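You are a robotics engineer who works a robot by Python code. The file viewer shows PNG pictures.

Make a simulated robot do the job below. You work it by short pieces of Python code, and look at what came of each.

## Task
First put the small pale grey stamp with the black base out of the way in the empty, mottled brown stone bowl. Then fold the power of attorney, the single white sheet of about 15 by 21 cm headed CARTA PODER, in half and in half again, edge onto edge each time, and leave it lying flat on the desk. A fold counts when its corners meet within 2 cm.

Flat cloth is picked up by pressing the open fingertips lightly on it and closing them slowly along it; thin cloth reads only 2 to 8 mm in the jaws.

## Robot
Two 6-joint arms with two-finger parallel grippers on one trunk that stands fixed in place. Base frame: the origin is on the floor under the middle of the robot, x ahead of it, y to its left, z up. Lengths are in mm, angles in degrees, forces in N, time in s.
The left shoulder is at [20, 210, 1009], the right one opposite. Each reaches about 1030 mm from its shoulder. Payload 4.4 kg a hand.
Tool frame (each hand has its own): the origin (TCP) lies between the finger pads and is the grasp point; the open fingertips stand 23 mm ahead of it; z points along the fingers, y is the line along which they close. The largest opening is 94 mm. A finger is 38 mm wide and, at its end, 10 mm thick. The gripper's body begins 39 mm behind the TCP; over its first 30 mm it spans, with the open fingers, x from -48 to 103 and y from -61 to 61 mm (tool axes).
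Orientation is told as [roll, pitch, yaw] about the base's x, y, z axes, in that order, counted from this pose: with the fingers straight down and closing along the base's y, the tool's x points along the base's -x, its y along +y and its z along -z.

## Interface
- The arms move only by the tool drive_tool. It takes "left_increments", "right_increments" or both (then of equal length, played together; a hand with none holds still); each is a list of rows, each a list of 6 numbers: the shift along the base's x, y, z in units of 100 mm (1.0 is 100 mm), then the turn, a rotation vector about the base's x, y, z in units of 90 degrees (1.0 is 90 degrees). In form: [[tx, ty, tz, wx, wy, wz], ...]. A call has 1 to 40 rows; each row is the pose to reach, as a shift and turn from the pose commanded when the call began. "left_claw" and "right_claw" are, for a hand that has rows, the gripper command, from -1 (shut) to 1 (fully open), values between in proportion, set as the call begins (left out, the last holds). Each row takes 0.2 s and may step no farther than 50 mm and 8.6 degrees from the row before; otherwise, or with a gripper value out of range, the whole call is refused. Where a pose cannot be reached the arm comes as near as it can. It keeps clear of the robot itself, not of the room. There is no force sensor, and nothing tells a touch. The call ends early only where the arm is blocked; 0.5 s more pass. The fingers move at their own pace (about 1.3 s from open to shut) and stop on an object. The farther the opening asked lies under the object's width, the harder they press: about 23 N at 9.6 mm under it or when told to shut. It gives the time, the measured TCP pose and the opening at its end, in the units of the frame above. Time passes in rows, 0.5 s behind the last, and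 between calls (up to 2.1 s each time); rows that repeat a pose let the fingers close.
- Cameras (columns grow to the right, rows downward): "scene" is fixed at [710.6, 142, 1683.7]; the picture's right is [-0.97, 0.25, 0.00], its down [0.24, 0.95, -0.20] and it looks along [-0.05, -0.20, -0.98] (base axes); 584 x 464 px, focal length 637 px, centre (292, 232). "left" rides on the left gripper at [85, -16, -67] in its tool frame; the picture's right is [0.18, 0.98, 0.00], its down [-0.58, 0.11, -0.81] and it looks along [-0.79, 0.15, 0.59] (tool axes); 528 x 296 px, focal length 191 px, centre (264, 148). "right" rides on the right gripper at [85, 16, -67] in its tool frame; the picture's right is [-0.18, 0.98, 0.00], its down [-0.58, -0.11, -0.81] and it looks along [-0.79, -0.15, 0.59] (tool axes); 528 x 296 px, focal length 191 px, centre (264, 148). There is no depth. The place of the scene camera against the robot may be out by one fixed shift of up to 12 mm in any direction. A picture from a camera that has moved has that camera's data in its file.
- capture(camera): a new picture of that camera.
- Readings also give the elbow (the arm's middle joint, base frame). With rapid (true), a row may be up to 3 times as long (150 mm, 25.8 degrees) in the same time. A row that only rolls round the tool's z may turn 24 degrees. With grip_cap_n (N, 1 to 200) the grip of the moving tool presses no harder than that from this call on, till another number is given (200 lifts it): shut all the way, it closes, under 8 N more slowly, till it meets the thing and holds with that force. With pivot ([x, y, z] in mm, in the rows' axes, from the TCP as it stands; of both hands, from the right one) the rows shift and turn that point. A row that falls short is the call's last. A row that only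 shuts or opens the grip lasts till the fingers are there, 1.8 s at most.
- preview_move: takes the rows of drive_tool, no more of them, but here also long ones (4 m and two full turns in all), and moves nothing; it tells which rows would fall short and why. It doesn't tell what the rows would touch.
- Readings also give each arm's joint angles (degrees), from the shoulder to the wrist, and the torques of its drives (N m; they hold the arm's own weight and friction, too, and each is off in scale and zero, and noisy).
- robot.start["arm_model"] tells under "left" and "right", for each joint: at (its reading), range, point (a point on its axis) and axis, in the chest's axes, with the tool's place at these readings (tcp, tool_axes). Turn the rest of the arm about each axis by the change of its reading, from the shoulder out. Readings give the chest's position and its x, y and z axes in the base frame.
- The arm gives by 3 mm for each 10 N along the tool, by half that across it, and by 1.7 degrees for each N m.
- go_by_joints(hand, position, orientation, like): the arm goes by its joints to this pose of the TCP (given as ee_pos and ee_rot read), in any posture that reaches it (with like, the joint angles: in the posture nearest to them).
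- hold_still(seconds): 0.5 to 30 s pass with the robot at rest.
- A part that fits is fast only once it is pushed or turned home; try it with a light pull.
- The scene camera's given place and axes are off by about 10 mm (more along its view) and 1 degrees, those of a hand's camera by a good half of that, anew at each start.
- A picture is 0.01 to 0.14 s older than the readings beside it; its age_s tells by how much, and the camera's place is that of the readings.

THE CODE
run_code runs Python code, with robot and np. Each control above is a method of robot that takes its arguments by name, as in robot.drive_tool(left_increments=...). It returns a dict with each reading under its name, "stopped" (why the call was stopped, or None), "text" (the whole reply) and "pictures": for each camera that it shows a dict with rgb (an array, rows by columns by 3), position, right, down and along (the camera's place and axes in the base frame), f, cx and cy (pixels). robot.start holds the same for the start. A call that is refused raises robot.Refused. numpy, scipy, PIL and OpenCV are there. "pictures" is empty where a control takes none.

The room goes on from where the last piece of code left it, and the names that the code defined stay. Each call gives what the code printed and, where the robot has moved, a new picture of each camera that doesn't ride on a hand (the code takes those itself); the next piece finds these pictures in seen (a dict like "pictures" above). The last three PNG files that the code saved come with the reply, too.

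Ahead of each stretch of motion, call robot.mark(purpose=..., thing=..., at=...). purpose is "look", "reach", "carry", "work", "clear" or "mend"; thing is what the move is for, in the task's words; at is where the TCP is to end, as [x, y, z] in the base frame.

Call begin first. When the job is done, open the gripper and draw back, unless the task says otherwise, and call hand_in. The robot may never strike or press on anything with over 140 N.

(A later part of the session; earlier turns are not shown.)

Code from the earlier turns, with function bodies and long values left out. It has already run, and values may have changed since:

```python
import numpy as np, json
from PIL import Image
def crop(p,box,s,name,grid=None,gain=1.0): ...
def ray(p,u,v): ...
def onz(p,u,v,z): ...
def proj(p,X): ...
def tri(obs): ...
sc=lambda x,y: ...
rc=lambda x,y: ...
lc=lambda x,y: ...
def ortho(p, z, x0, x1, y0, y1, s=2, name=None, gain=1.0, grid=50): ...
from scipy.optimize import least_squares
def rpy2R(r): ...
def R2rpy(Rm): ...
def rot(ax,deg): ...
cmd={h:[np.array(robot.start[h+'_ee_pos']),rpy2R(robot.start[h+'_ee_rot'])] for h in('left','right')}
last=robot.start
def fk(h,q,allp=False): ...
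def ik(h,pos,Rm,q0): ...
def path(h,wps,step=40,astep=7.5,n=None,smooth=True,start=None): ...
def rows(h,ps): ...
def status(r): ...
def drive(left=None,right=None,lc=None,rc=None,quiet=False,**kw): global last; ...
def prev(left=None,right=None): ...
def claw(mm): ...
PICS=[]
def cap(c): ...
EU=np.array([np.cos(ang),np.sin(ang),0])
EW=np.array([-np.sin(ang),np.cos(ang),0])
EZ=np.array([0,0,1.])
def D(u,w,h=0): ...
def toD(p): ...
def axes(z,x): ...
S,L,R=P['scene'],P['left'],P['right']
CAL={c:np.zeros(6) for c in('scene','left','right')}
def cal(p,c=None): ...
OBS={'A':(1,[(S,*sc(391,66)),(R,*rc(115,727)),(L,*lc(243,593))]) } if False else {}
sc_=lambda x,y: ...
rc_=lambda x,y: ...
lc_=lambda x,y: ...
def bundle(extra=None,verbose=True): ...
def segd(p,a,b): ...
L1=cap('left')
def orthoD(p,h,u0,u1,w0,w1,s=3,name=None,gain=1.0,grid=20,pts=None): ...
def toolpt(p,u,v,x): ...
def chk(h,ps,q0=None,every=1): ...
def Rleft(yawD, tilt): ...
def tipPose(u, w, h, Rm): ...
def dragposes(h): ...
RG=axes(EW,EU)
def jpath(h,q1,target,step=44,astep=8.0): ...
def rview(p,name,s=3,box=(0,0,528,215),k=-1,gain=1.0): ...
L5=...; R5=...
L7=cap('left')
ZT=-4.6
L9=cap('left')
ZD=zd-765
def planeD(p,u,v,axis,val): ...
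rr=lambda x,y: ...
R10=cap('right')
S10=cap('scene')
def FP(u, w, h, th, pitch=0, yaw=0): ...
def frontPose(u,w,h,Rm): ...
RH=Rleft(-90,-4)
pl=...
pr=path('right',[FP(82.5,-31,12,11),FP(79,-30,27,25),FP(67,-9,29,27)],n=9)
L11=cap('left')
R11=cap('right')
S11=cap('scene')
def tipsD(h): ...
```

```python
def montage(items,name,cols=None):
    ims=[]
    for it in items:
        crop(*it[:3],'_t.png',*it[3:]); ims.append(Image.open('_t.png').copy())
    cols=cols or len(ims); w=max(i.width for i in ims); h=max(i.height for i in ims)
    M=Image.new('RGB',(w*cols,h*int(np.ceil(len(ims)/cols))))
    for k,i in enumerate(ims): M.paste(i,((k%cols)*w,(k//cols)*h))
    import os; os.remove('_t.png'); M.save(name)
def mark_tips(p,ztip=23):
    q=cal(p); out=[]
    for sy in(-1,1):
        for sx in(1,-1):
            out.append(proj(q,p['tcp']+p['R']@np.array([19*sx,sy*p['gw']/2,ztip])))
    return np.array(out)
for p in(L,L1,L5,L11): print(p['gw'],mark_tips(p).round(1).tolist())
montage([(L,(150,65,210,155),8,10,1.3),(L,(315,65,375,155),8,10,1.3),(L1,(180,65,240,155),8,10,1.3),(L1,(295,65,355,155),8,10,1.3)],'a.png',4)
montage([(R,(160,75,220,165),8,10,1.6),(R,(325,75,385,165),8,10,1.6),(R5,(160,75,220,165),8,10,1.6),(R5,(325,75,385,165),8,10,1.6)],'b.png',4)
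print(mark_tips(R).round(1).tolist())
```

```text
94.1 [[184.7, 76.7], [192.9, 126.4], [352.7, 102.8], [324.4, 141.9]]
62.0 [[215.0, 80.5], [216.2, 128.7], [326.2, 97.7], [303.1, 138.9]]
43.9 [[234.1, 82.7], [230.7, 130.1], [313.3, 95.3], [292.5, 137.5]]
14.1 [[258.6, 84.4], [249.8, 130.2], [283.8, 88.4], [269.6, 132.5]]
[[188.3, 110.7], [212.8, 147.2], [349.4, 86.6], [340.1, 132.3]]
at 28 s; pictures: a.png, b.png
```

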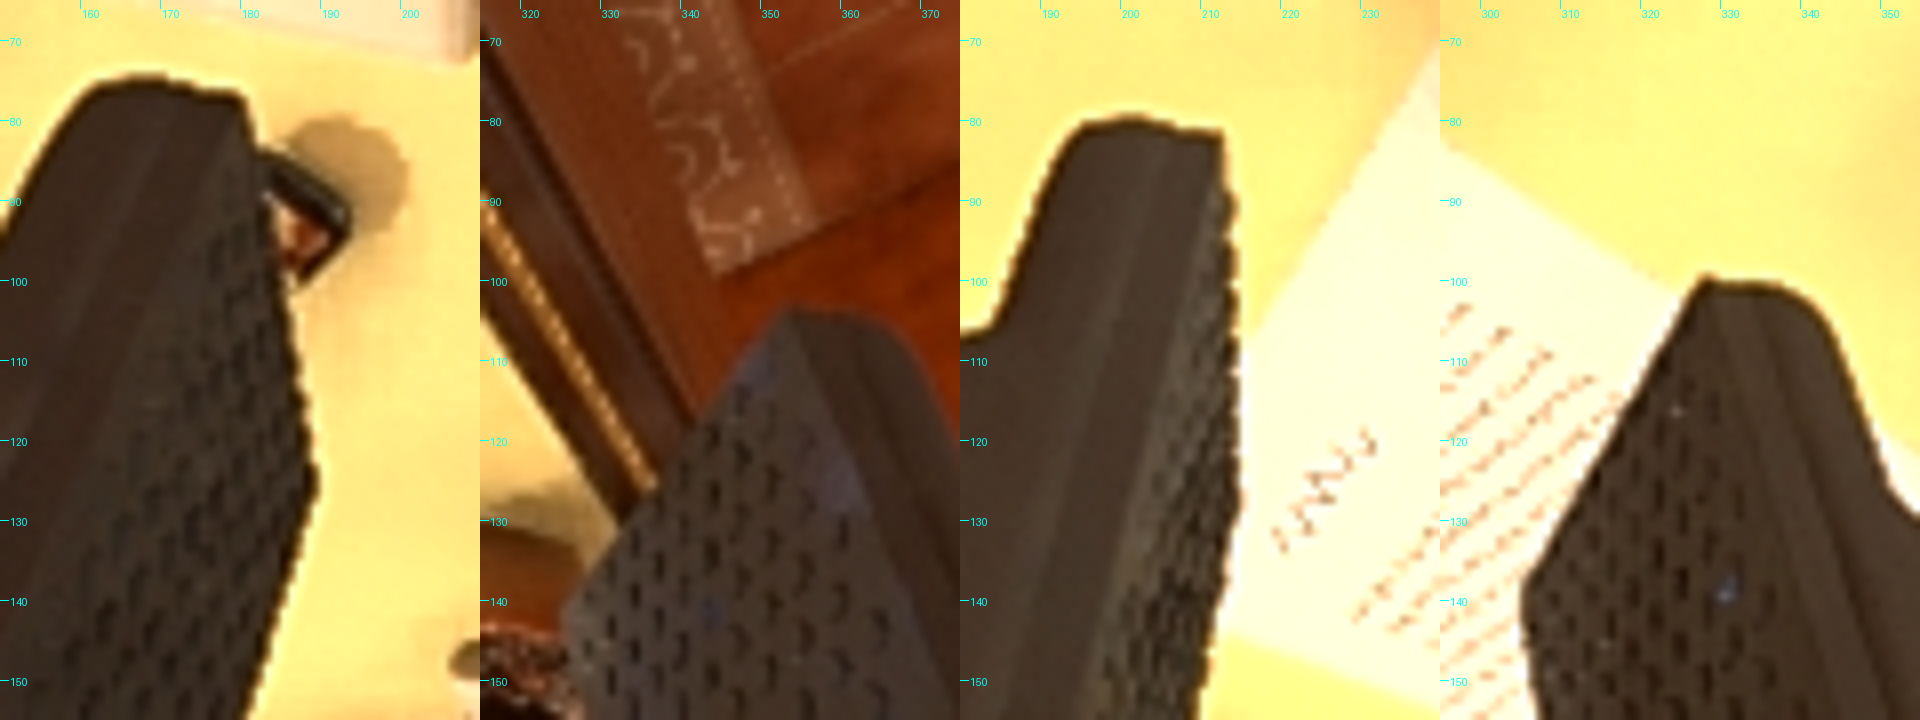

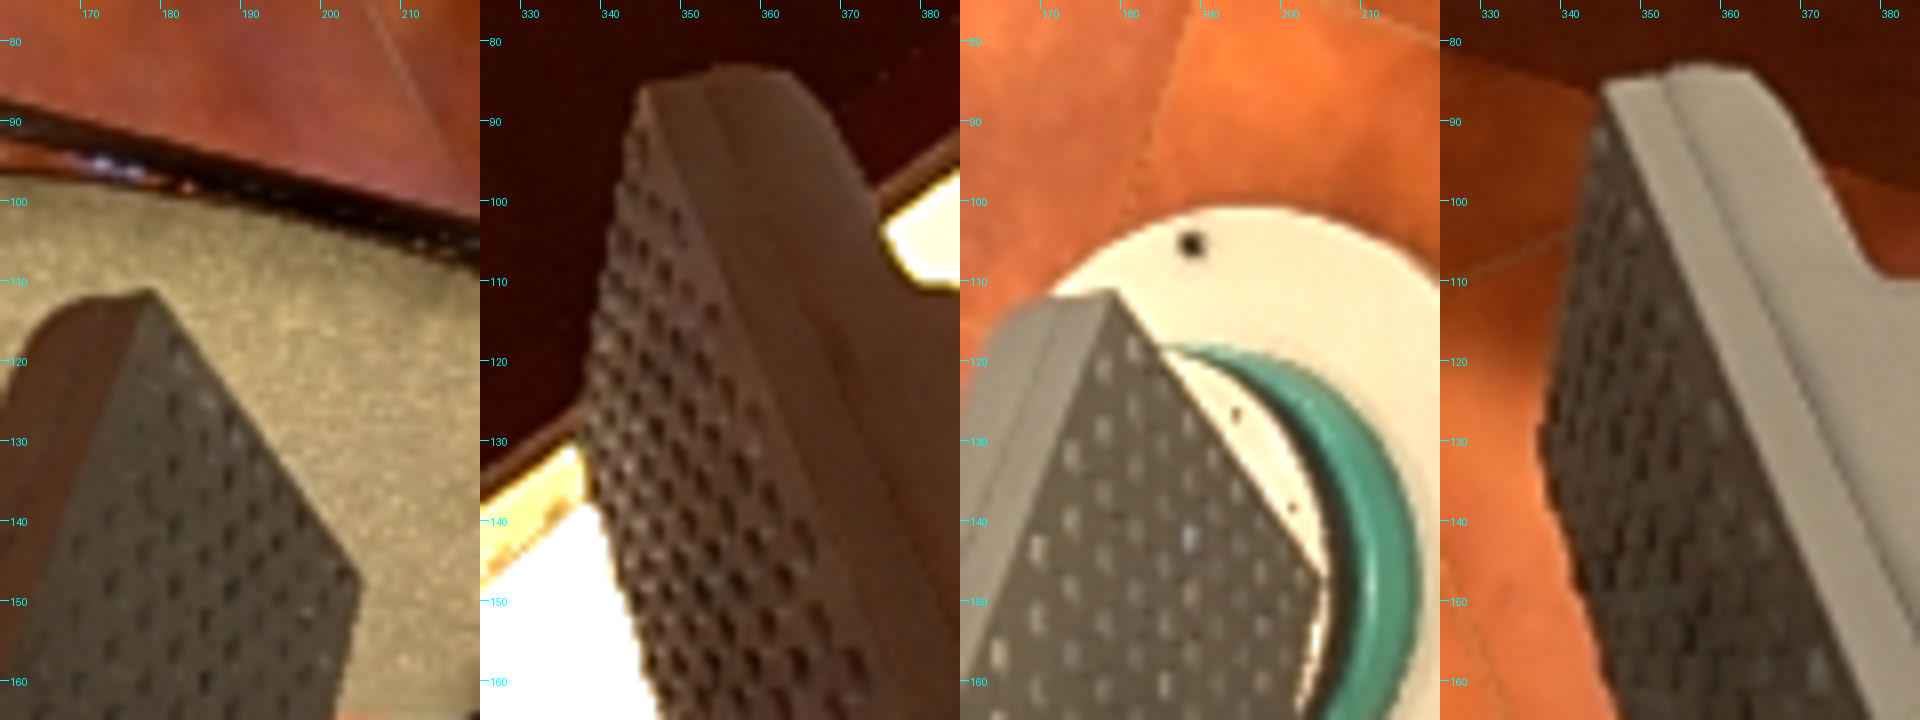

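```python
def camR(p):
    U,_,Vt=np.linalg.svd(np.c_[p['right'],p['down'],p['along']]); return U@Vt
MNT={}
for h,p in(('left',L),('right',R)):
    Rt=rpy2R(robot.start[h+'_ee_rot']); MNT[h]=(Rt.T@(p['position']-np.array(robot.start[h+'_ee_pos'])),Rt.T@camR(p)); print(h,MNT[h][0])
MNT['left']=(np.array([85,-16,-66.5]),MNT['left'][1]) if False else MNT['left']
def tcp_of(p):
    Rt=camR(p)@MNT[p['cam']][1].T; return p['position']-Rt@MNT[p['cam']][0],Rt
for p in PICS:
    if p['cam']!='scene': print(p['id'],p['cam'],(tcp_of(p)[0]-p['tcp']).round(1),end=' | ')
FO={'left':[(94.1,-1,1,180.3,76.7),(94.1,-1,-1,189.7,125.5),(94.1,1,1,353.5,103.7),(94.1,1,-1,325.2,141.7),(62,-1,1,212.6,81.3),(62,-1,-1,215,128),(62,1,1,328,99.5),(62,1,-1,305.3,139),(14.1,1,1,286.5,93.5),(14.1,1,-1,272.3,131.5)],
    'right':[(93.8,-1,1,179,111.2),(93.8,-1,-1,205.3,147.5),(93.8,1,1,345.3,85.5),(93.8,1,-1,337.2,131)]}
def toolcam(h):
    t,Rm=MNT[h]; return dict(cam=h,position=t,right=Rm[:,0],down=Rm[:,1],along=Rm[:,2],f=191.1,cx=264,cy=148)
def bundle(verbose=True):
    names=list(OBS); X0=[tri([(cal(p),u,v) for p,u,v in OBS[n][1]])[0] for n in names]
    cams=['scene','left','right']
    def f(x):
        C={c:x[6*i:6*i+6] for i,c in enumerate(cams)}; zd,zt,hx,dy=x[18:22]; X={n:x[22+3*i:25+3*i] for i,n in enumerate(names)}
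        r=[C['scene']/np.array([9,9,11,.6,.6,.6]),C['left']/np.array([3.5,3.5,3.5,.4,.4,.4]),C['right']/np.array([3.5,3.5,3.5,.4,.4,.4]),[(zd-759)/1.5,(zt-22)/1.5,(hx-19)/.7,dy/.7]]
        cc={}
        for n in names:
            for p,u,v in OBS[n][1]:
                if p['id'] not in cc: cc[p['id']]=cal(p,C[p['cam']])
                r.append((proj(cc[p['id']],X[n])-[u,v])/(0.4 if p['cam']=='scene' else 0.8))
            if OBS[n][0]: r.append([(X[n][2]-zd)/0.5])
        for h in FO:
            q=cal(toolcam(h),C[h])
            for g,sy,sx,u,v in FO[h]: r.append((proj(q,[hx*sx,sy*(g/2+dy),zt])-[u,v])/0.5)
        r.append([(np.linalg.norm(X['A']-X['B'])-210)/1,(np.linalg.norm(X['C']-X['B'])-148)/1,((X['A']-X['B'])@(X['C']-X['B']))/210/0.5])
        return np.concatenate(r)
    s=least_squares(f,np.r_[np.concatenate([CAL[c] for c in cams]),760,22,19,0,np.ravel(X0)],loss='soft_l1',f_scale=2)
    for i,c in enumerate(cams): CAL[c]=s.x[6*i:6*i+6]
    X={n:s.x[22+3*i:25+3*i] for i,n in enumerate(names)}
    print('\ncost',s.cost,'zd,zt,hx,dy',s.x[18:22],CAL)
    if verbose:
        for n in names: print(n,toD(X[n]),[np.round(proj(cal(p),X[n])-[u,v],1).tolist() for p,u,v in OBS[n][1]])
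    return X,s.x[18]
X,zd=bundle(); ZD=zd-765
print('edge',planeD(L11,266,125.7,2,ZD))
def tipsP(p):
    t,Rm=tcp_of(p); return toD(t+23*Rm[:,2]-19*Rm[:,0])-[0,0,ZT],toD(t+23*Rm[:,2]+19*Rm[:,0])-[0,0,ZT]
print(tipsP(L11),tipsP(R11),tipsP(L7),tipsP(L9))
```

```text
left [ 85.07 -16.95 -65.8 ]
right [ 85.33  15.65 -65.8 ]
1 left [0. 0. 0.] | 2 right [ 0. -0.  0.] | 3 left [ 0.9  0.6 -0. ] | 4 left [1.3 1.6 0.5] | 5 left [ 1.7 -0.9  1. ] | 7 left [0.3 2.8 1. ] | 8 left [ 0.9  1.1 -0.4] | 9 right [ 0.5 -1.9 -1. ] | 10 left [ 0.  -0.2  2. ] | 11 left [-0.  -0.3  1.9] | 12 left [0.6 0.6 1.2] | 13 right [-1.6  0.9 -0.2] | 15 left [0.4 0.7 1.2] | 16 right [-1.6  0.9 -0.2] | 18 right [-2.6  0.2  1.1] | 20 left [2.3 0.5 1.5] | 21 right [-1.8  1.2 -0.3] | 
cost 30.918057531678077 zd,zt,hx,dy [759.63  23.54  18.33   0.96] {'scene': array([-2.18,  4.82, 24.67, -1.01,  0.21, -0.4 ]), 'left': array([-0.71, -0.71,  3.96, -0.27, -0.01,  0.16]), 'right': array([ 0.81, -2.98,  0.5 ,  0.43, -0.02,  0.18])}
A [83.34 61.22 -5.16] [[0.0, 0.4], [0.0, -0.1], [0.9, -0.9], [-0.9, 0.8], [-0.0, -0.5]]
B [ 87.5  270.4   -5.36] [[-0.1, 0.2], [-0.3, -0.0]]
C [-60.45 273.37  -5.4 ] [[0.0, -0.1], [0.5, -0.0], [0.7, -0.1], [-1.3, -0.2]]
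O [-29.4   83.39  -5.37] [[0.1, -0.1], [-0.1, -0.1], [0.2, -0.2], [-0.2, 0.3]]
sig [39.75 85.14 -5.35] [[-0.2, -0.2], [-0.3, 0.2], [0.3, -0.0], [-0.7, -0.3], [0.5, 0.2]]
file [121.22  28.53  -0.41] [[-0.0, 0.0], [-0.0, -0.0]]
sello [-77.24  72.63  35.54] [[-0.1, -0.1], [-0.1, 0.8], [0.1, -0.5]]
Dc [-63.95  63.82  -5.48] [[0.1, -0.0], [-0.1, -0.1], [0.2, 0.2]]
B9 [102.54 -36.43  -9.07] [[-0.2, -0.5], [0.3, 0.0]]
edge [-112.78  116.98   -5.37]
(array([-110.41,  113.79,    6.71]), array([-148.34,  113.78,    9.11])) (array([48.29, 12.85, 19.45]), array([82.14, 12.75, 36.72])) (array([-24.74, 110.01,   7.21]), array([-24.68,  72.39,   1.86])) (array([-56.92,  73.14,   2.33]), array([-94.9 ,  72.6 ,   1.27]))
at 28 s; pictures: none, as the robot has not moved
```

```python
drive(left=path('left',[frontPose(-107.3,112,2,RH),frontPose(-107.3,112,-3.5,RH)],n=3),quiet=True)
print(tipsD('left'))
pr=path('right',[FP(46,-9,68,60),FP(18,-9,84,90,1),FP(-13,-9,85,120,3)],astep=8)
t=prev(right=pr)['text']; print(len(pr),t)
if 'every row' in t:
    drive(right=pr)
    L12=cap('left'); R12=cap('right'); S12=cap('scene'); crop(L12,(0,0,528,296),2,'a.png',20); crop(R12,(0,0,528,296),2,'b.png',20)
    orthoD(cal(S12),ZD,-220,160,-100,200,3,'c.png',1.5)
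```

```text
(array([-108.57,  111.6 ,    0.01]), array([-146.5 ,  111.6 ,    2.27]))
14 every row is in reach
left [786.2, 59.2, 784.1] [0.2, 3.8, -43.4] err [-0.48 -0.84  2.93] aerr 0.3 w 14.1 
   q [-14.4, 73.3, 0.0, 58.3, -24.9, 59.5, -13.6] tau [-11.68, -34.8, -1.09, -5.39, -0.56, -0.19, -0.03]
right [784.8, -105.9, 846.3] [84.1, 59.6, -48.4] err [ 0.43 -1.32  0.9 ] aerr 0.3 w 1.6 
   q [8.8, 63.7, 0.0, 78.0, 109.6, 53.8, -6.9] tau [-11.65, -27.76, -1.91, -10.9, 1.16, 1.26, -0.03]
t 32.0 stopped None
at 32 s; pictures: scene, a.png, b.png, c.png
```

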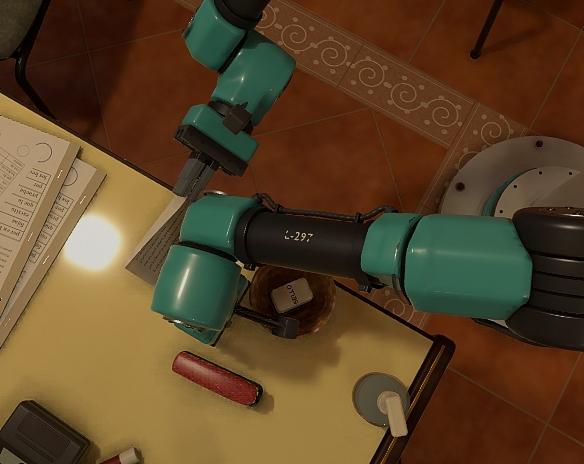

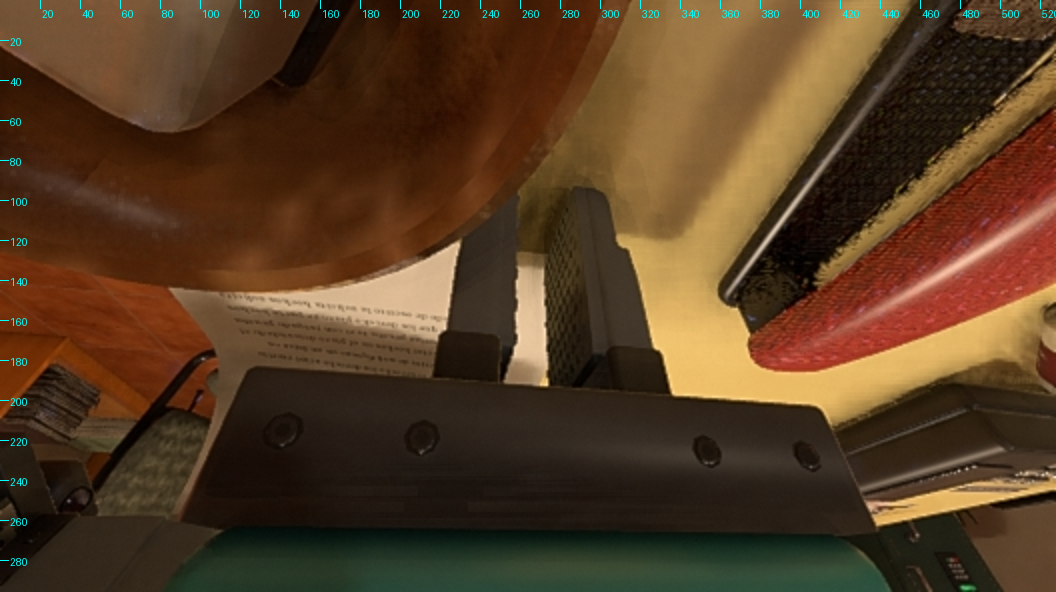

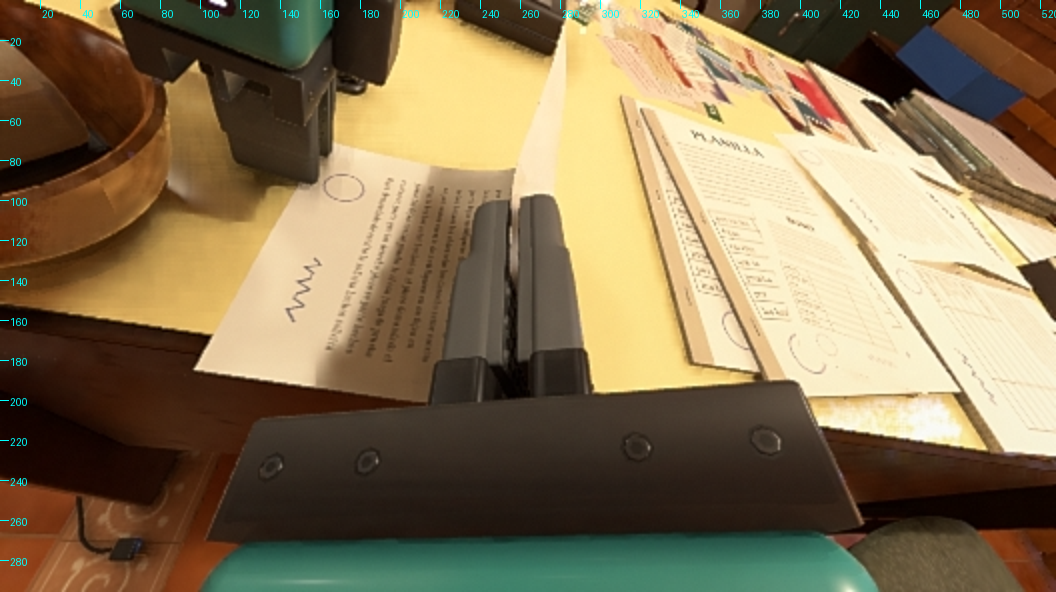

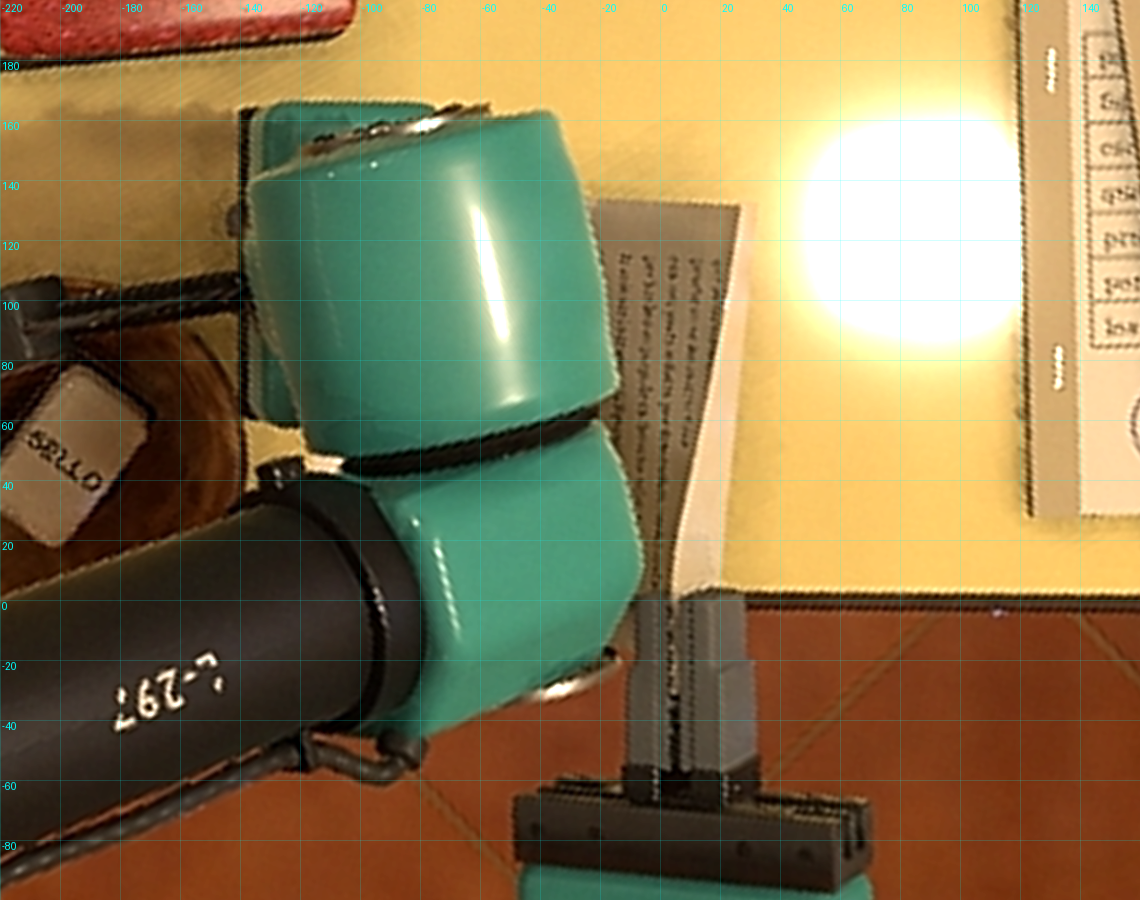

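```python
def spx(p,u,w,h=None): return tuple(proj(cal(p),D(u,w,ZD if h is None else h)))
def triD(obs):
    X,e=tri([(cal(p),u,v) for p,u,v in obs]); return toD(X)-[0,0,ZD],np.round(e,1)
print('far corner',triD([(R12,283.5,7.5),(S12,*spx(S12,27,131.5))]))
print('A',planeD(R12,97,185.5,2,ZD),'D',planeD(R12,167.5,72.3,2,ZD),'edge',planeD(L12,266,126.3,2,ZD))
pr=path('right',[FP(-34,-9,71,146,8),FP(-50,-9,49,170,13)],astep=7.5)
t=prev(right=pr)['text']; print(len(pr),t)
def look(g=1.0):
    global Lp,Rp,Sp
    Lp=cap('left'); Rp=cap('right'); Sp=cap('scene'); crop(Lp,(0,0,528,296),2,'a.png',20,g); crop(Rp,(0,0,528,296),2,'b.png',20,g)
    orthoD(cal(Sp),ZD,-220,160,-100,200,3,'c.png',1.5); print('ids',Lp['id'],Rp['id'],Sp['id'])
if 'every row' in t:
    drive(right=pr); look()
    rview(Rp,'b.png',4,(100,0,400,215),k=-1)
```

```text
far corner (array([ -4.66, 130.06, 109.81]), array([0.2, 0.2]))
A [-117.8   -13.63   -5.37] D [-108.08  133.74   -5.37] edge [-113.54  114.77   -5.37]
9 every row is in reach
left [786.2, 59.2, 784.1] [0.2, 3.8, -43.4] err [-0.48 -0.84  2.93] aerr 0.3 w 14.1 
   q [-14.4, 73.3, 0.0, 58.4, -24.9, 59.5, -13.6] tau [-11.44, -34.88, -1.0, -5.63, -0.5, -0.18, -0.02]
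right [758.3, -80.4, 810.3] [77.0, 9.7, -45.9] err [ 0.76 -1.29  0.9 ] aerr 0.3 w 1.6 
   q [7.0, 63.6, 0.0, 82.9, 110.6, 45.2, -60.0] tau [-12.15, -26.98, -1.71, -10.76, 1.17, 1.2, 0.01]
t 34.0 stopped None
ids 26 27 28
at 34 s; pictures: scene, a.png, c.png, b.png
```

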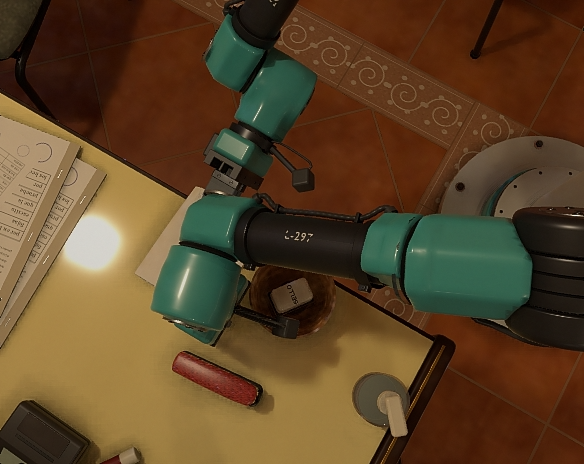

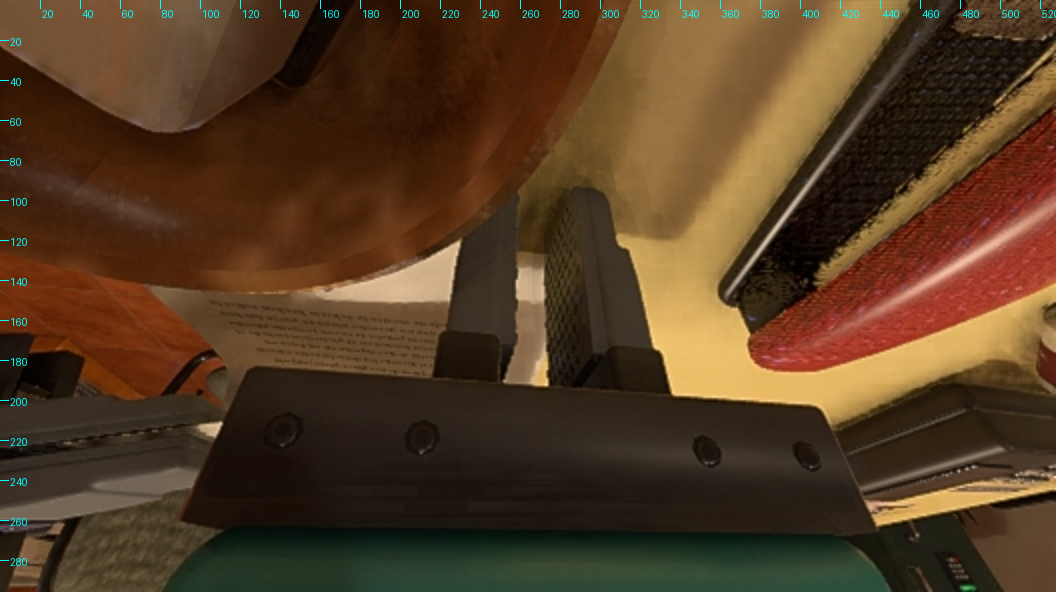

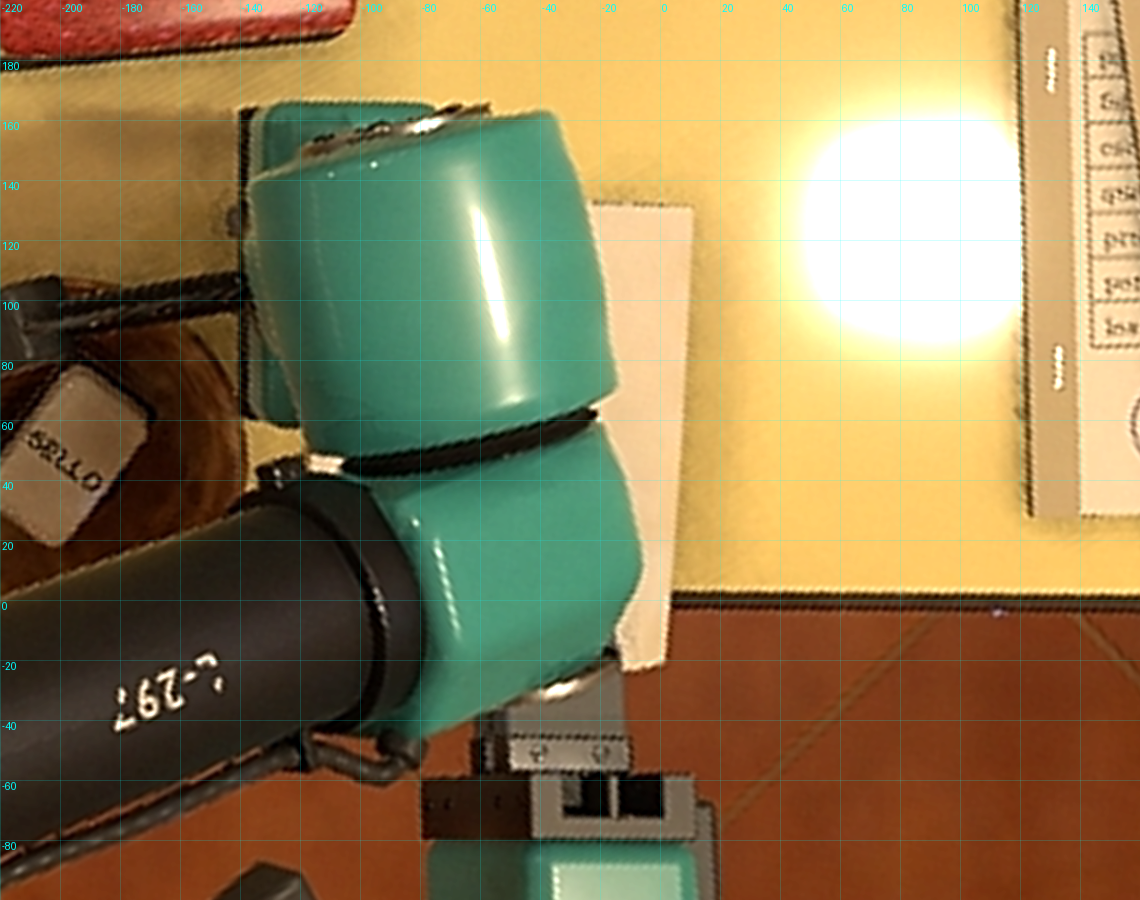

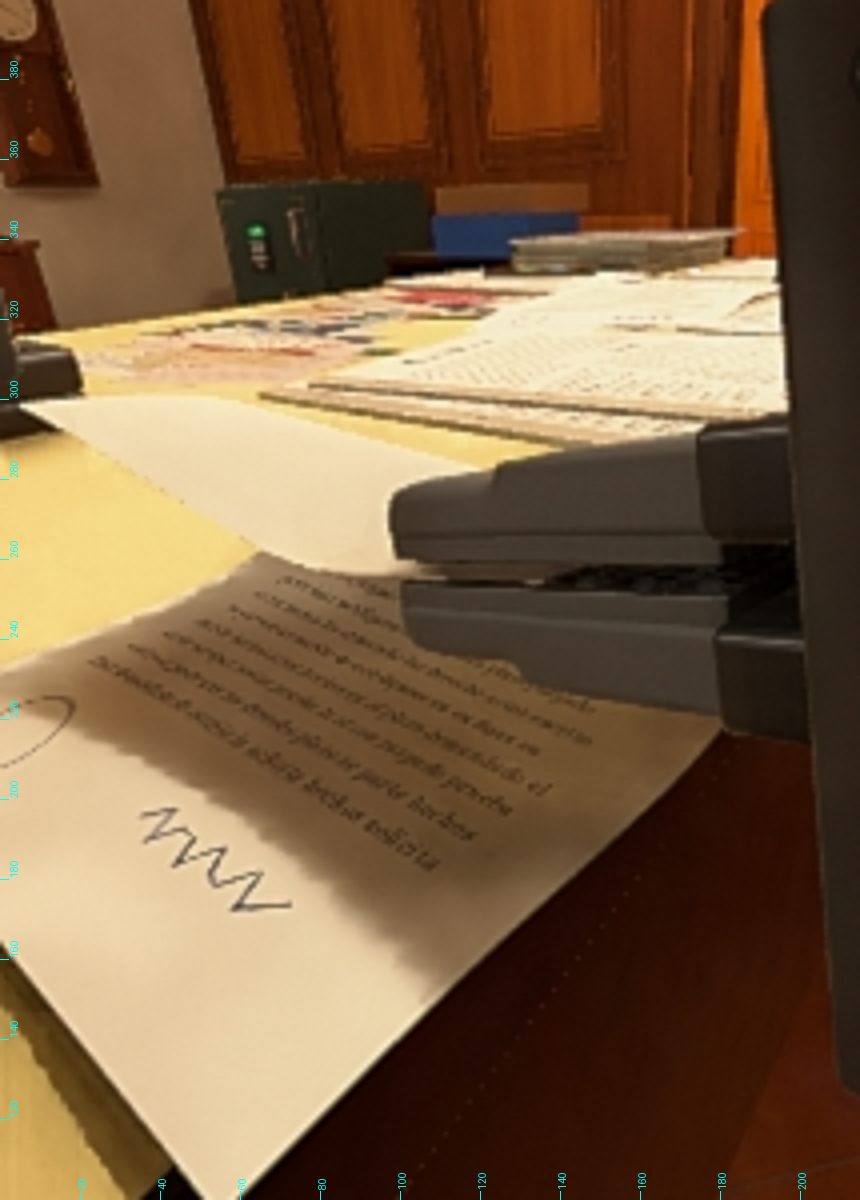

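```python
R13,L13,S13=Rp,Lp,Sp
print('far corner',planeD(R13,299,5.5,1,131)-[0,0,ZD])
crop(R13,(0,0,330,215),4,'a.png',10)
for a in [(150,290),(200,338),(222,365)]: print('near edge L, w=-15',planeD(L13,a[0]/2,a[1]/2,1,-15)-[0,0,ZD])
rr2=lambda x,y,s=4,b=(100,0,400,215):(b[2]-y/s,x/s)
for a in [(240,1198),(450,980),(720,735)]: print('near edge R',planeD(R13,*rr2(*a),1,-15)-[0,0,ZD])
for a in [(0,945),(203,1198)]: print('end edge R',planeD(R13,*rr2(*a),0,-114.5)-[0,0,ZD])
o,d=ray(cal(R13),*rr2(545,580)); t,Rm=tcp_of(R13); o=Rm.T@(o-t); d=Rm.T@d; print('corner in jaws (y=0)',o-d*o[1]/d[1],'(x=20)',o+d*(20-o[0])/d[0])
print(toD(tcp_of(R13)[0]),toD(last['right_ee_pos']))
```

```text
far corner [-64.52 131.    58.13]
near edge L, w=-15 [-77.92 -15.     4.85]
near edge L, w=-15 [-43.03 -15.     2.21]
near edge L, w=-15 [-20.39 -15.     2.54]
near edge R [-118.45  -15.     13.69]
near edge R [-91.53 -15.    11.55]
near edge R [-16.25 -15.    -3.37]
end edge R [-114.5    69.64  -15.63]
end edge R [-114.5    15.    -27.96]
corner in jaws (y=0) [19.77  0.   -4.97] (x=20) [20.    0.06 -5.17]
[-49.23 -10.79  44.42] [-48.56  -9.41  45.3 ]
at 34 s; pictures: a.png
```

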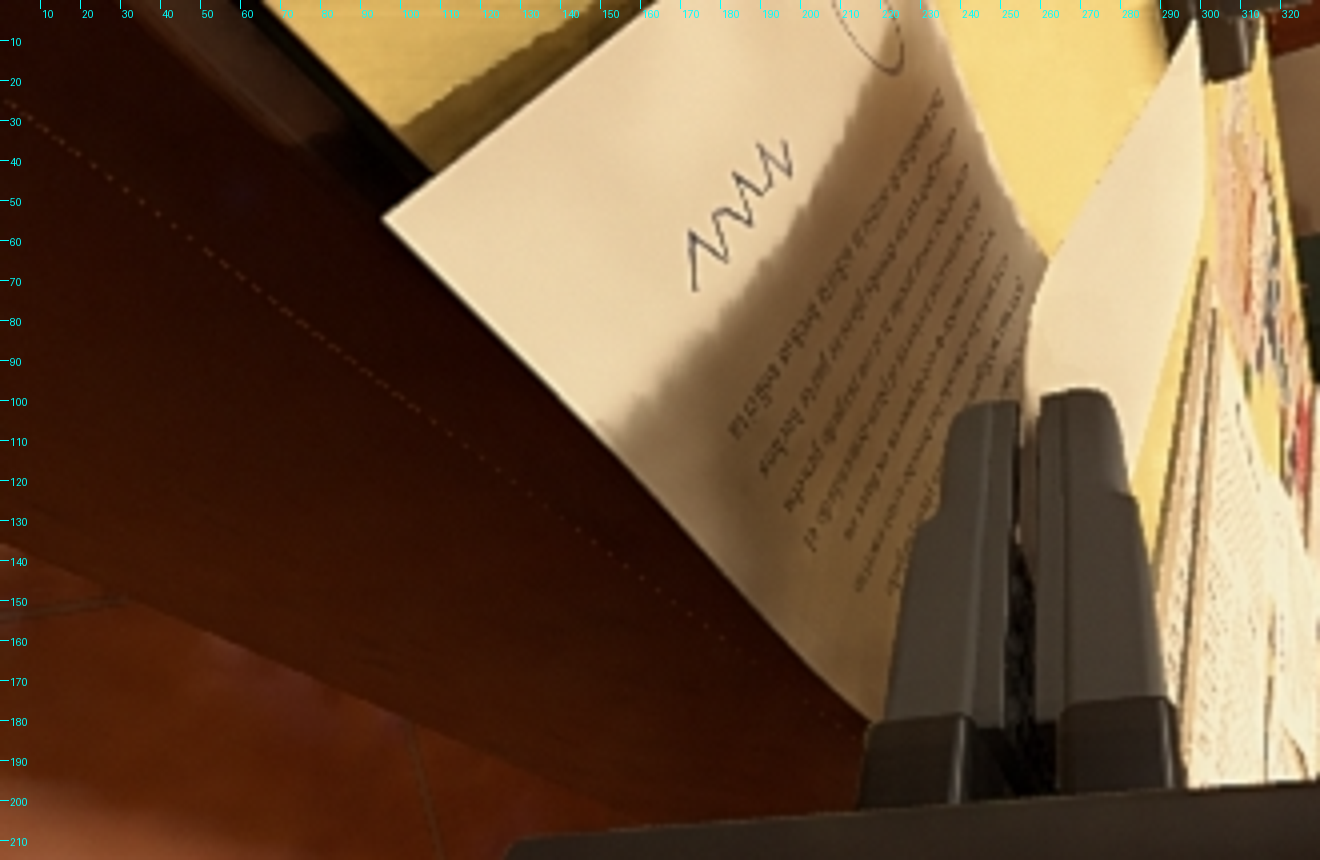

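```python
pr=path('right',[FP(-68,-9,37,178,14),FP(-91,-9,28,180,14,-1),FP(-94.5,-9,21,180,14,-1),FP(-94.5,-9,11.5,180,14,-1)],step=11,astep=5)
t=prev(right=pr)['text']; print(len(pr),t)
if 'every row' in t:
    drive(right=pr); look(); print(toD(last['right_ee_pos'])-[0,0,ZT])
    rview(Rp,'b.png',4,(130,0,400,215),k=-1)
```

```text
8 every row is in reach
left [786.2, 59.2, 784.1] [0.3, 3.7, -43.4] err [-0.48 -0.84  2.93] aerr 0.4 w 14.1 
   q [-14.4, 73.3, 0.0, 58.3, -24.9, 59.5, -13.6] tau [-11.85, -34.37, -0.98, -5.39, -0.57, -0.14, -0.11]
right [724.6, -48.6, 776.8] [76.5, 0.0, -44.5] err [-0.66 -0.12  4.9 ] aerr 0.5 w 1.6 
   q [6.3, 66.1, 0.0, 88.5, 119.1, 47.4, -80.8] tau [-9.0, -22.54, -1.41, -7.49, 0.7, -1.02, -0.08]
t 36.1 stopped None
ids 29 30 31
[-94.89  -9.54  16.4 ]
at 36 s; pictures: scene, a.png, c.png, b.png
```

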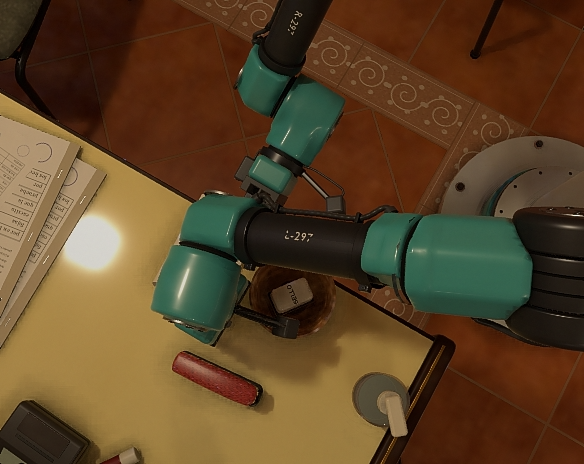

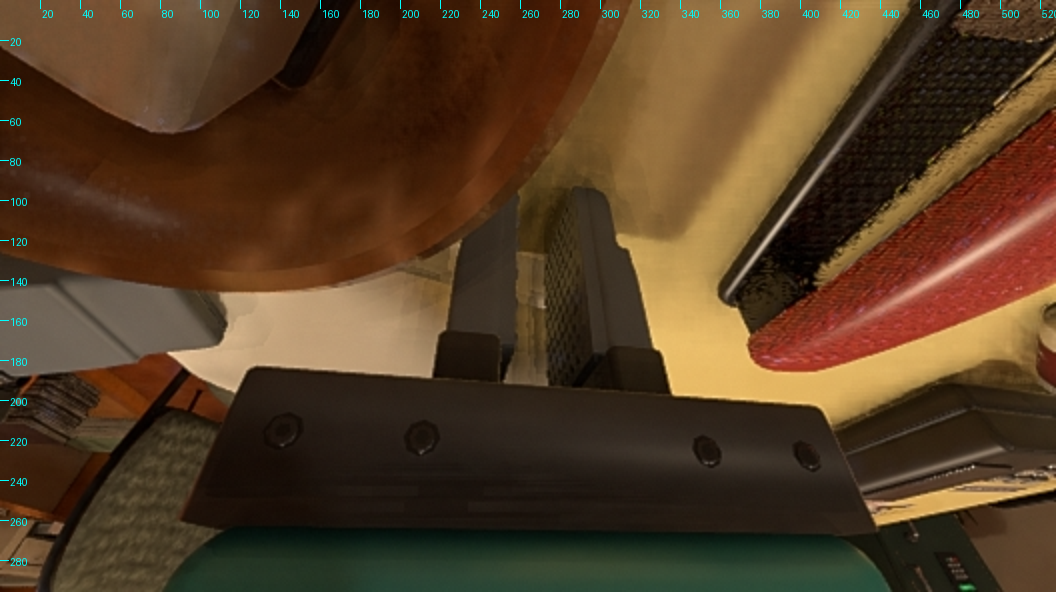

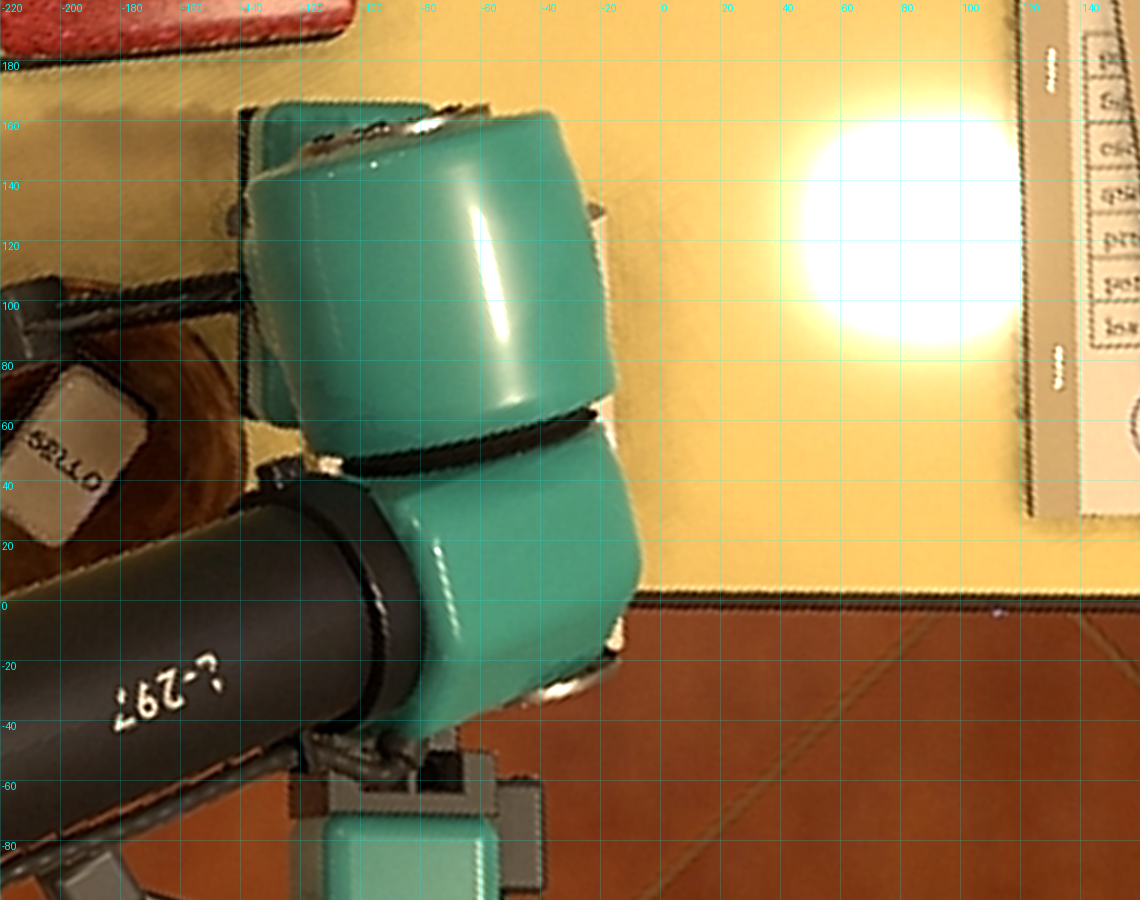

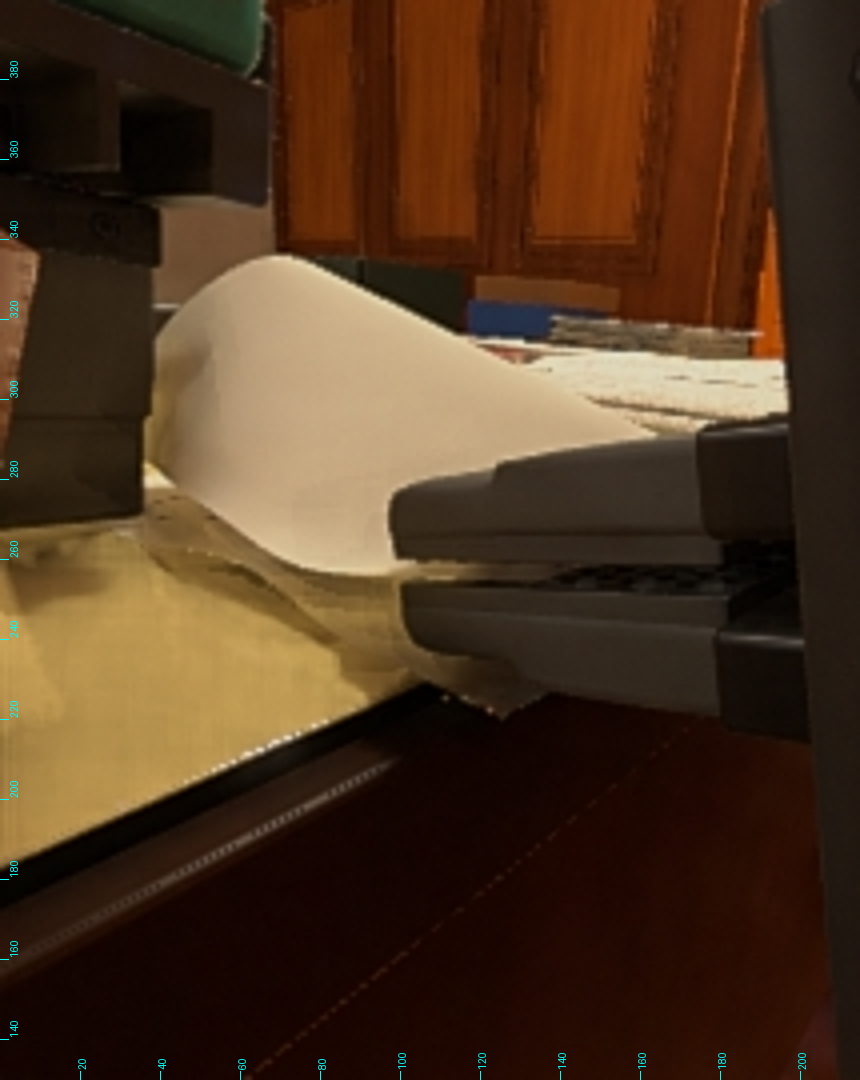

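```python
R14,L14,S14=Rp,Lp,Sp
b=(130,0,400,215)
print('bottom corner',planeD(R14,*rr2(505,718,4,b),2,ZD+0.5),planeD(R14,*rr2(505,718,4,b),2,ZD-1.5))
t,Rm=tcp_of(R14); print('flap corner',toD(t+Rm@np.array([20,0,-5])))
print('bottom edge',[planeD(R14,*rr2(*a,4,b),0,-115)-[0,0,ZD] for a in[(420,680),(330,640),(240,570),(150,545)]])
print('flap edge',[planeD(R14,*rr2(*a,4,b),0,-111)-[0,0,ZD] for a in[(330,572),(240,540),(150,468)]])
print('loop top',planeD(R14,*rr2(285,256,4,b),1,130)-[0,0,ZD])
crop(R14,(190,10,330,160),8,'a.png',10,1.8); crop(L14,(170,100,300,200),8,'b.png',10,1.6)
```

```text
bottom corner [-114.82  -10.86   -4.87] [-112.12   -8.61   -6.87]
flap corner [-113.64  -14.71   14.22]
bottom edge [array([-115. ,    4.3,    0.5]), array([-115.  ,   23.66,    0.29]), array([-115.  ,   46.81,    5.43]), array([-115.  ,   76.32,    2.77])]
flap edge [array([-111.  ,   28.75,    8.81]), array([-111.  ,   53.13,    8.33]), array([-111.  ,   82.27,   15.8 ])]
loop top [-48.57 130.    58.99]
at 36 s; pictures: a.png, b.png
```

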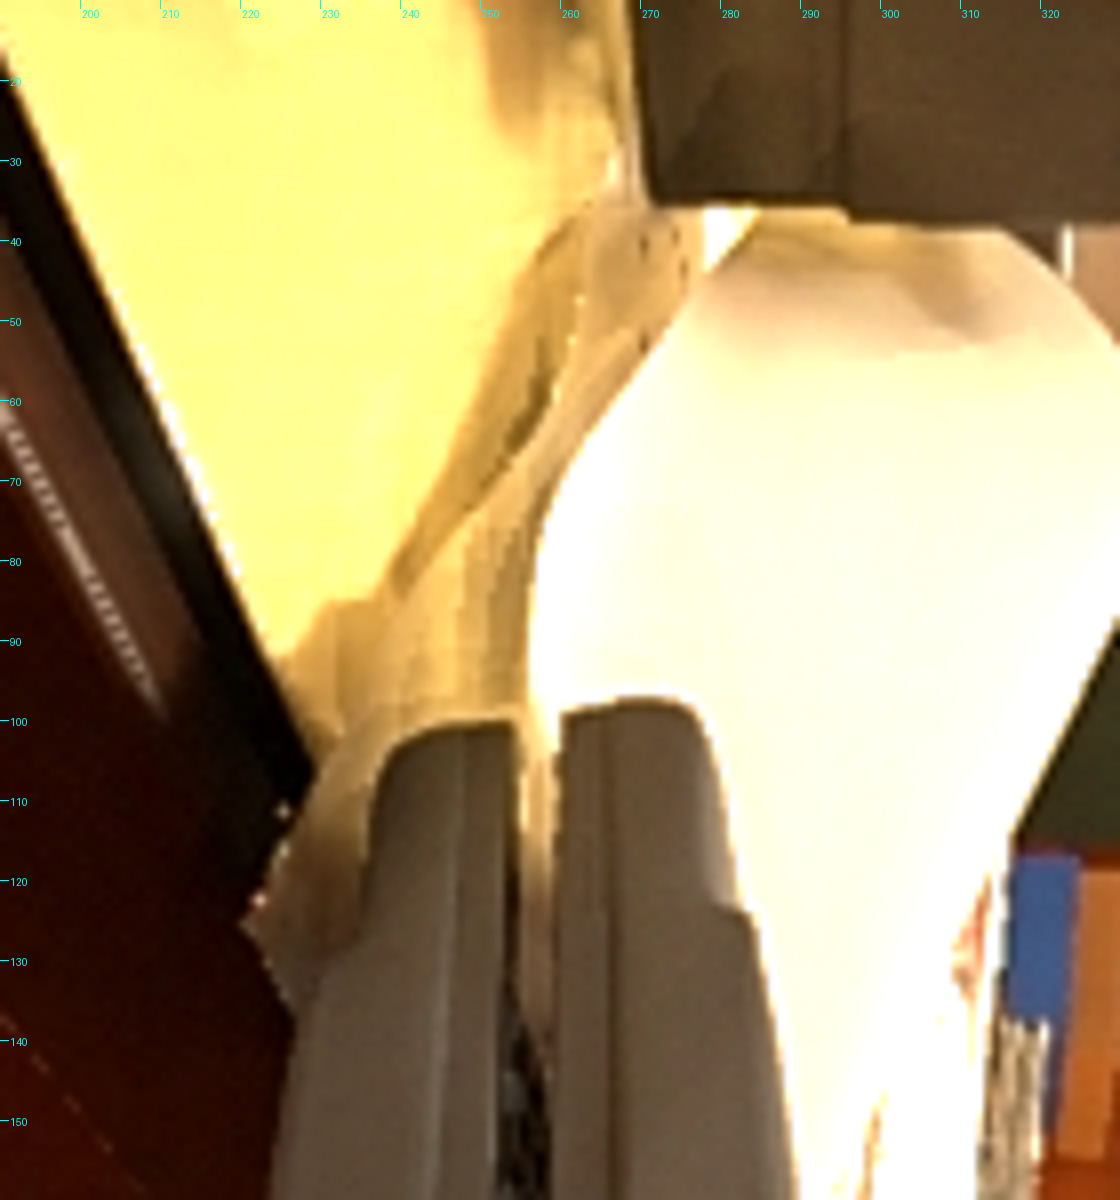

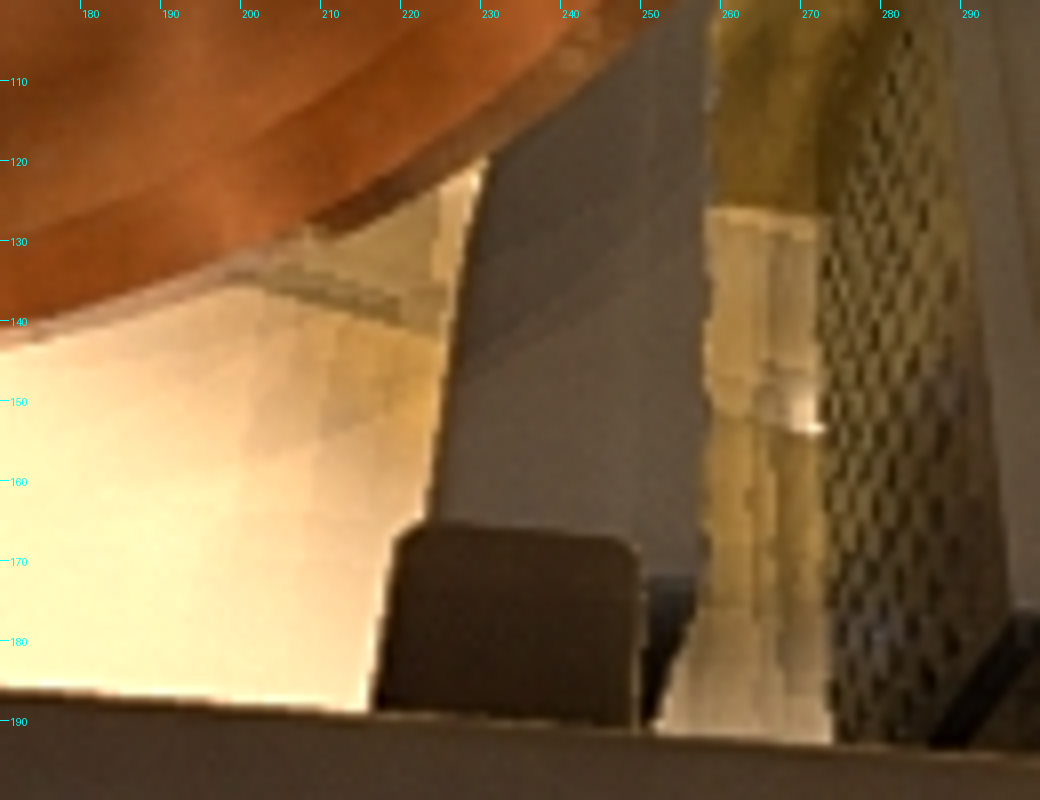

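```python
def Rcrease(tw,tu=0,yaw=0):
    # closing axis along w, camera to -u; lean the tips towards +w by tw and +u by tu
    return rot(EZ,yaw)@rot(EU,tw)@rot(EW,-tu)@axes(-EZ,-EU)
def lowPose(u,w,h,Rm,half=10.):
    # pose with the middle of the fingertips' face at u,w and their lowest corner h above the sheet's plane
    drop=19*abs(Rm[2,0])+half*abs(Rm[2,1])
    return (D(u,w,h+ZT+drop)-23*Rm[:,2],Rm)
for u,w,tw,tu in[(-18,50,0,0),(-18,50,5,0),(-18,50,8,1),(-18,60,10,1),(-18,20,0,0),(-18,85,15,1),(-18,118,20,1),(-18,118,24,1),(-18,118,18,3)]:
    ps=lowPose(u,w,0,Rcrease(tw,tu)); q,e=ik('left',*ps,last['left_joint angles']); print(u,w,tw,tu,q.round(0),round(e,1),prev(left=[ps])['text'])
```

```text
-18 50 0 0 [-21.  91.   0.  23. -19.  75. -16.] 0.0 every row is in reach
-18 50 5 0 [-22.  87.   0.  34. -25.  67. -11.] 0.0 every row is in reach
-18 50 8 1 [-22.  84.   0.  41. -29.  62.  -7.] 0.0 every row is in reach
-18 60 10 1 [-22.  85.   0.  40. -32.  62.  -6.] 0.0 every row is in reach
-18 20 0 0 [-23.  86.   0.  36. -20.  67. -11.] 0.0 every row is in reach
-18 85 15 1 [-21.  85.   0.  40. -37.  61.  -4.] 0.0 every row is in reach
-18 118 20 1 [-20.  87.   0.  35. -43.  62.  -4.] 0.0 every row is in reach
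-18 118 24 1 [-20.  86.   0.  41. -49.  59.   1.] 0.0 every row is in reach
-18 118 18 3 [-19.  86.   0.  38. -41.  59.  -5.] 0.0 every row is in reach
at 36 s; pictures: scene
```

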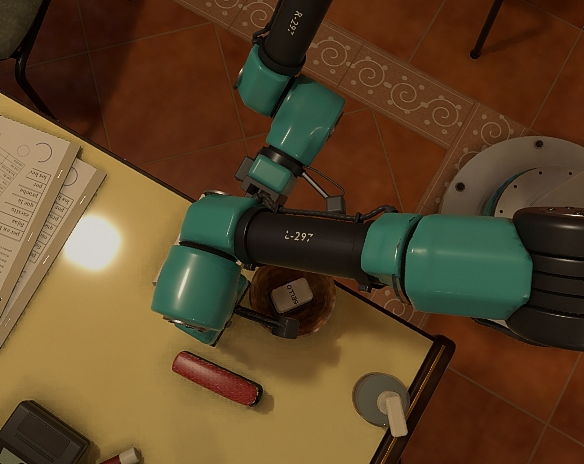

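```python
RC=Rcrease(0,0)
robot.mark(purpose='work',thing='the power of attorney: crease the first fold',at=list(map(float,lowPose(-18,50,0,RC)[0])))
pl=path('left',[frontPose(-109,113,20,RH),frontPose(-107,108,55,Rleft(-90,-2)),lowPose(-98,80,68,RC)],step=25)
t=prev(left=pl)['text']; print(len(pl),t)
if 'every row' in t:
    drive(left=pl); look()
    rview(Rp,'b.png',4,(170,0,440,215),k=-1)
```

```text
6 every row is in reach
left [783.5, 18.2, 848.8] [0.0, 0.1, -43.4] err [-0.48 -0.29 -2.6 ] aerr 0.1 w 14.1 
   q [-18.5, 69.1, 0.0, 59.3, -22.0, 60.3, -12.4] tau [-12.54, -39.68, -1.05, -8.14, -0.86, -0.35, -0.17]
right [724.9, -48.7, 776.8] [76.5, 0.0, -44.5] err [-0.36 -0.22  4.9 ] aerr 0.5 w 1.6 
   q [6.3, 66.1, 0.0, 88.5, 119.2, 47.4, -80.8] tau [-8.22, -21.23, -1.51, -6.7, 0.56, -1.01, -0.14]
t 37.6 stopped None
ids 32 33 34
at 38 s; pictures: scene, a.png, c.png, b.png
```

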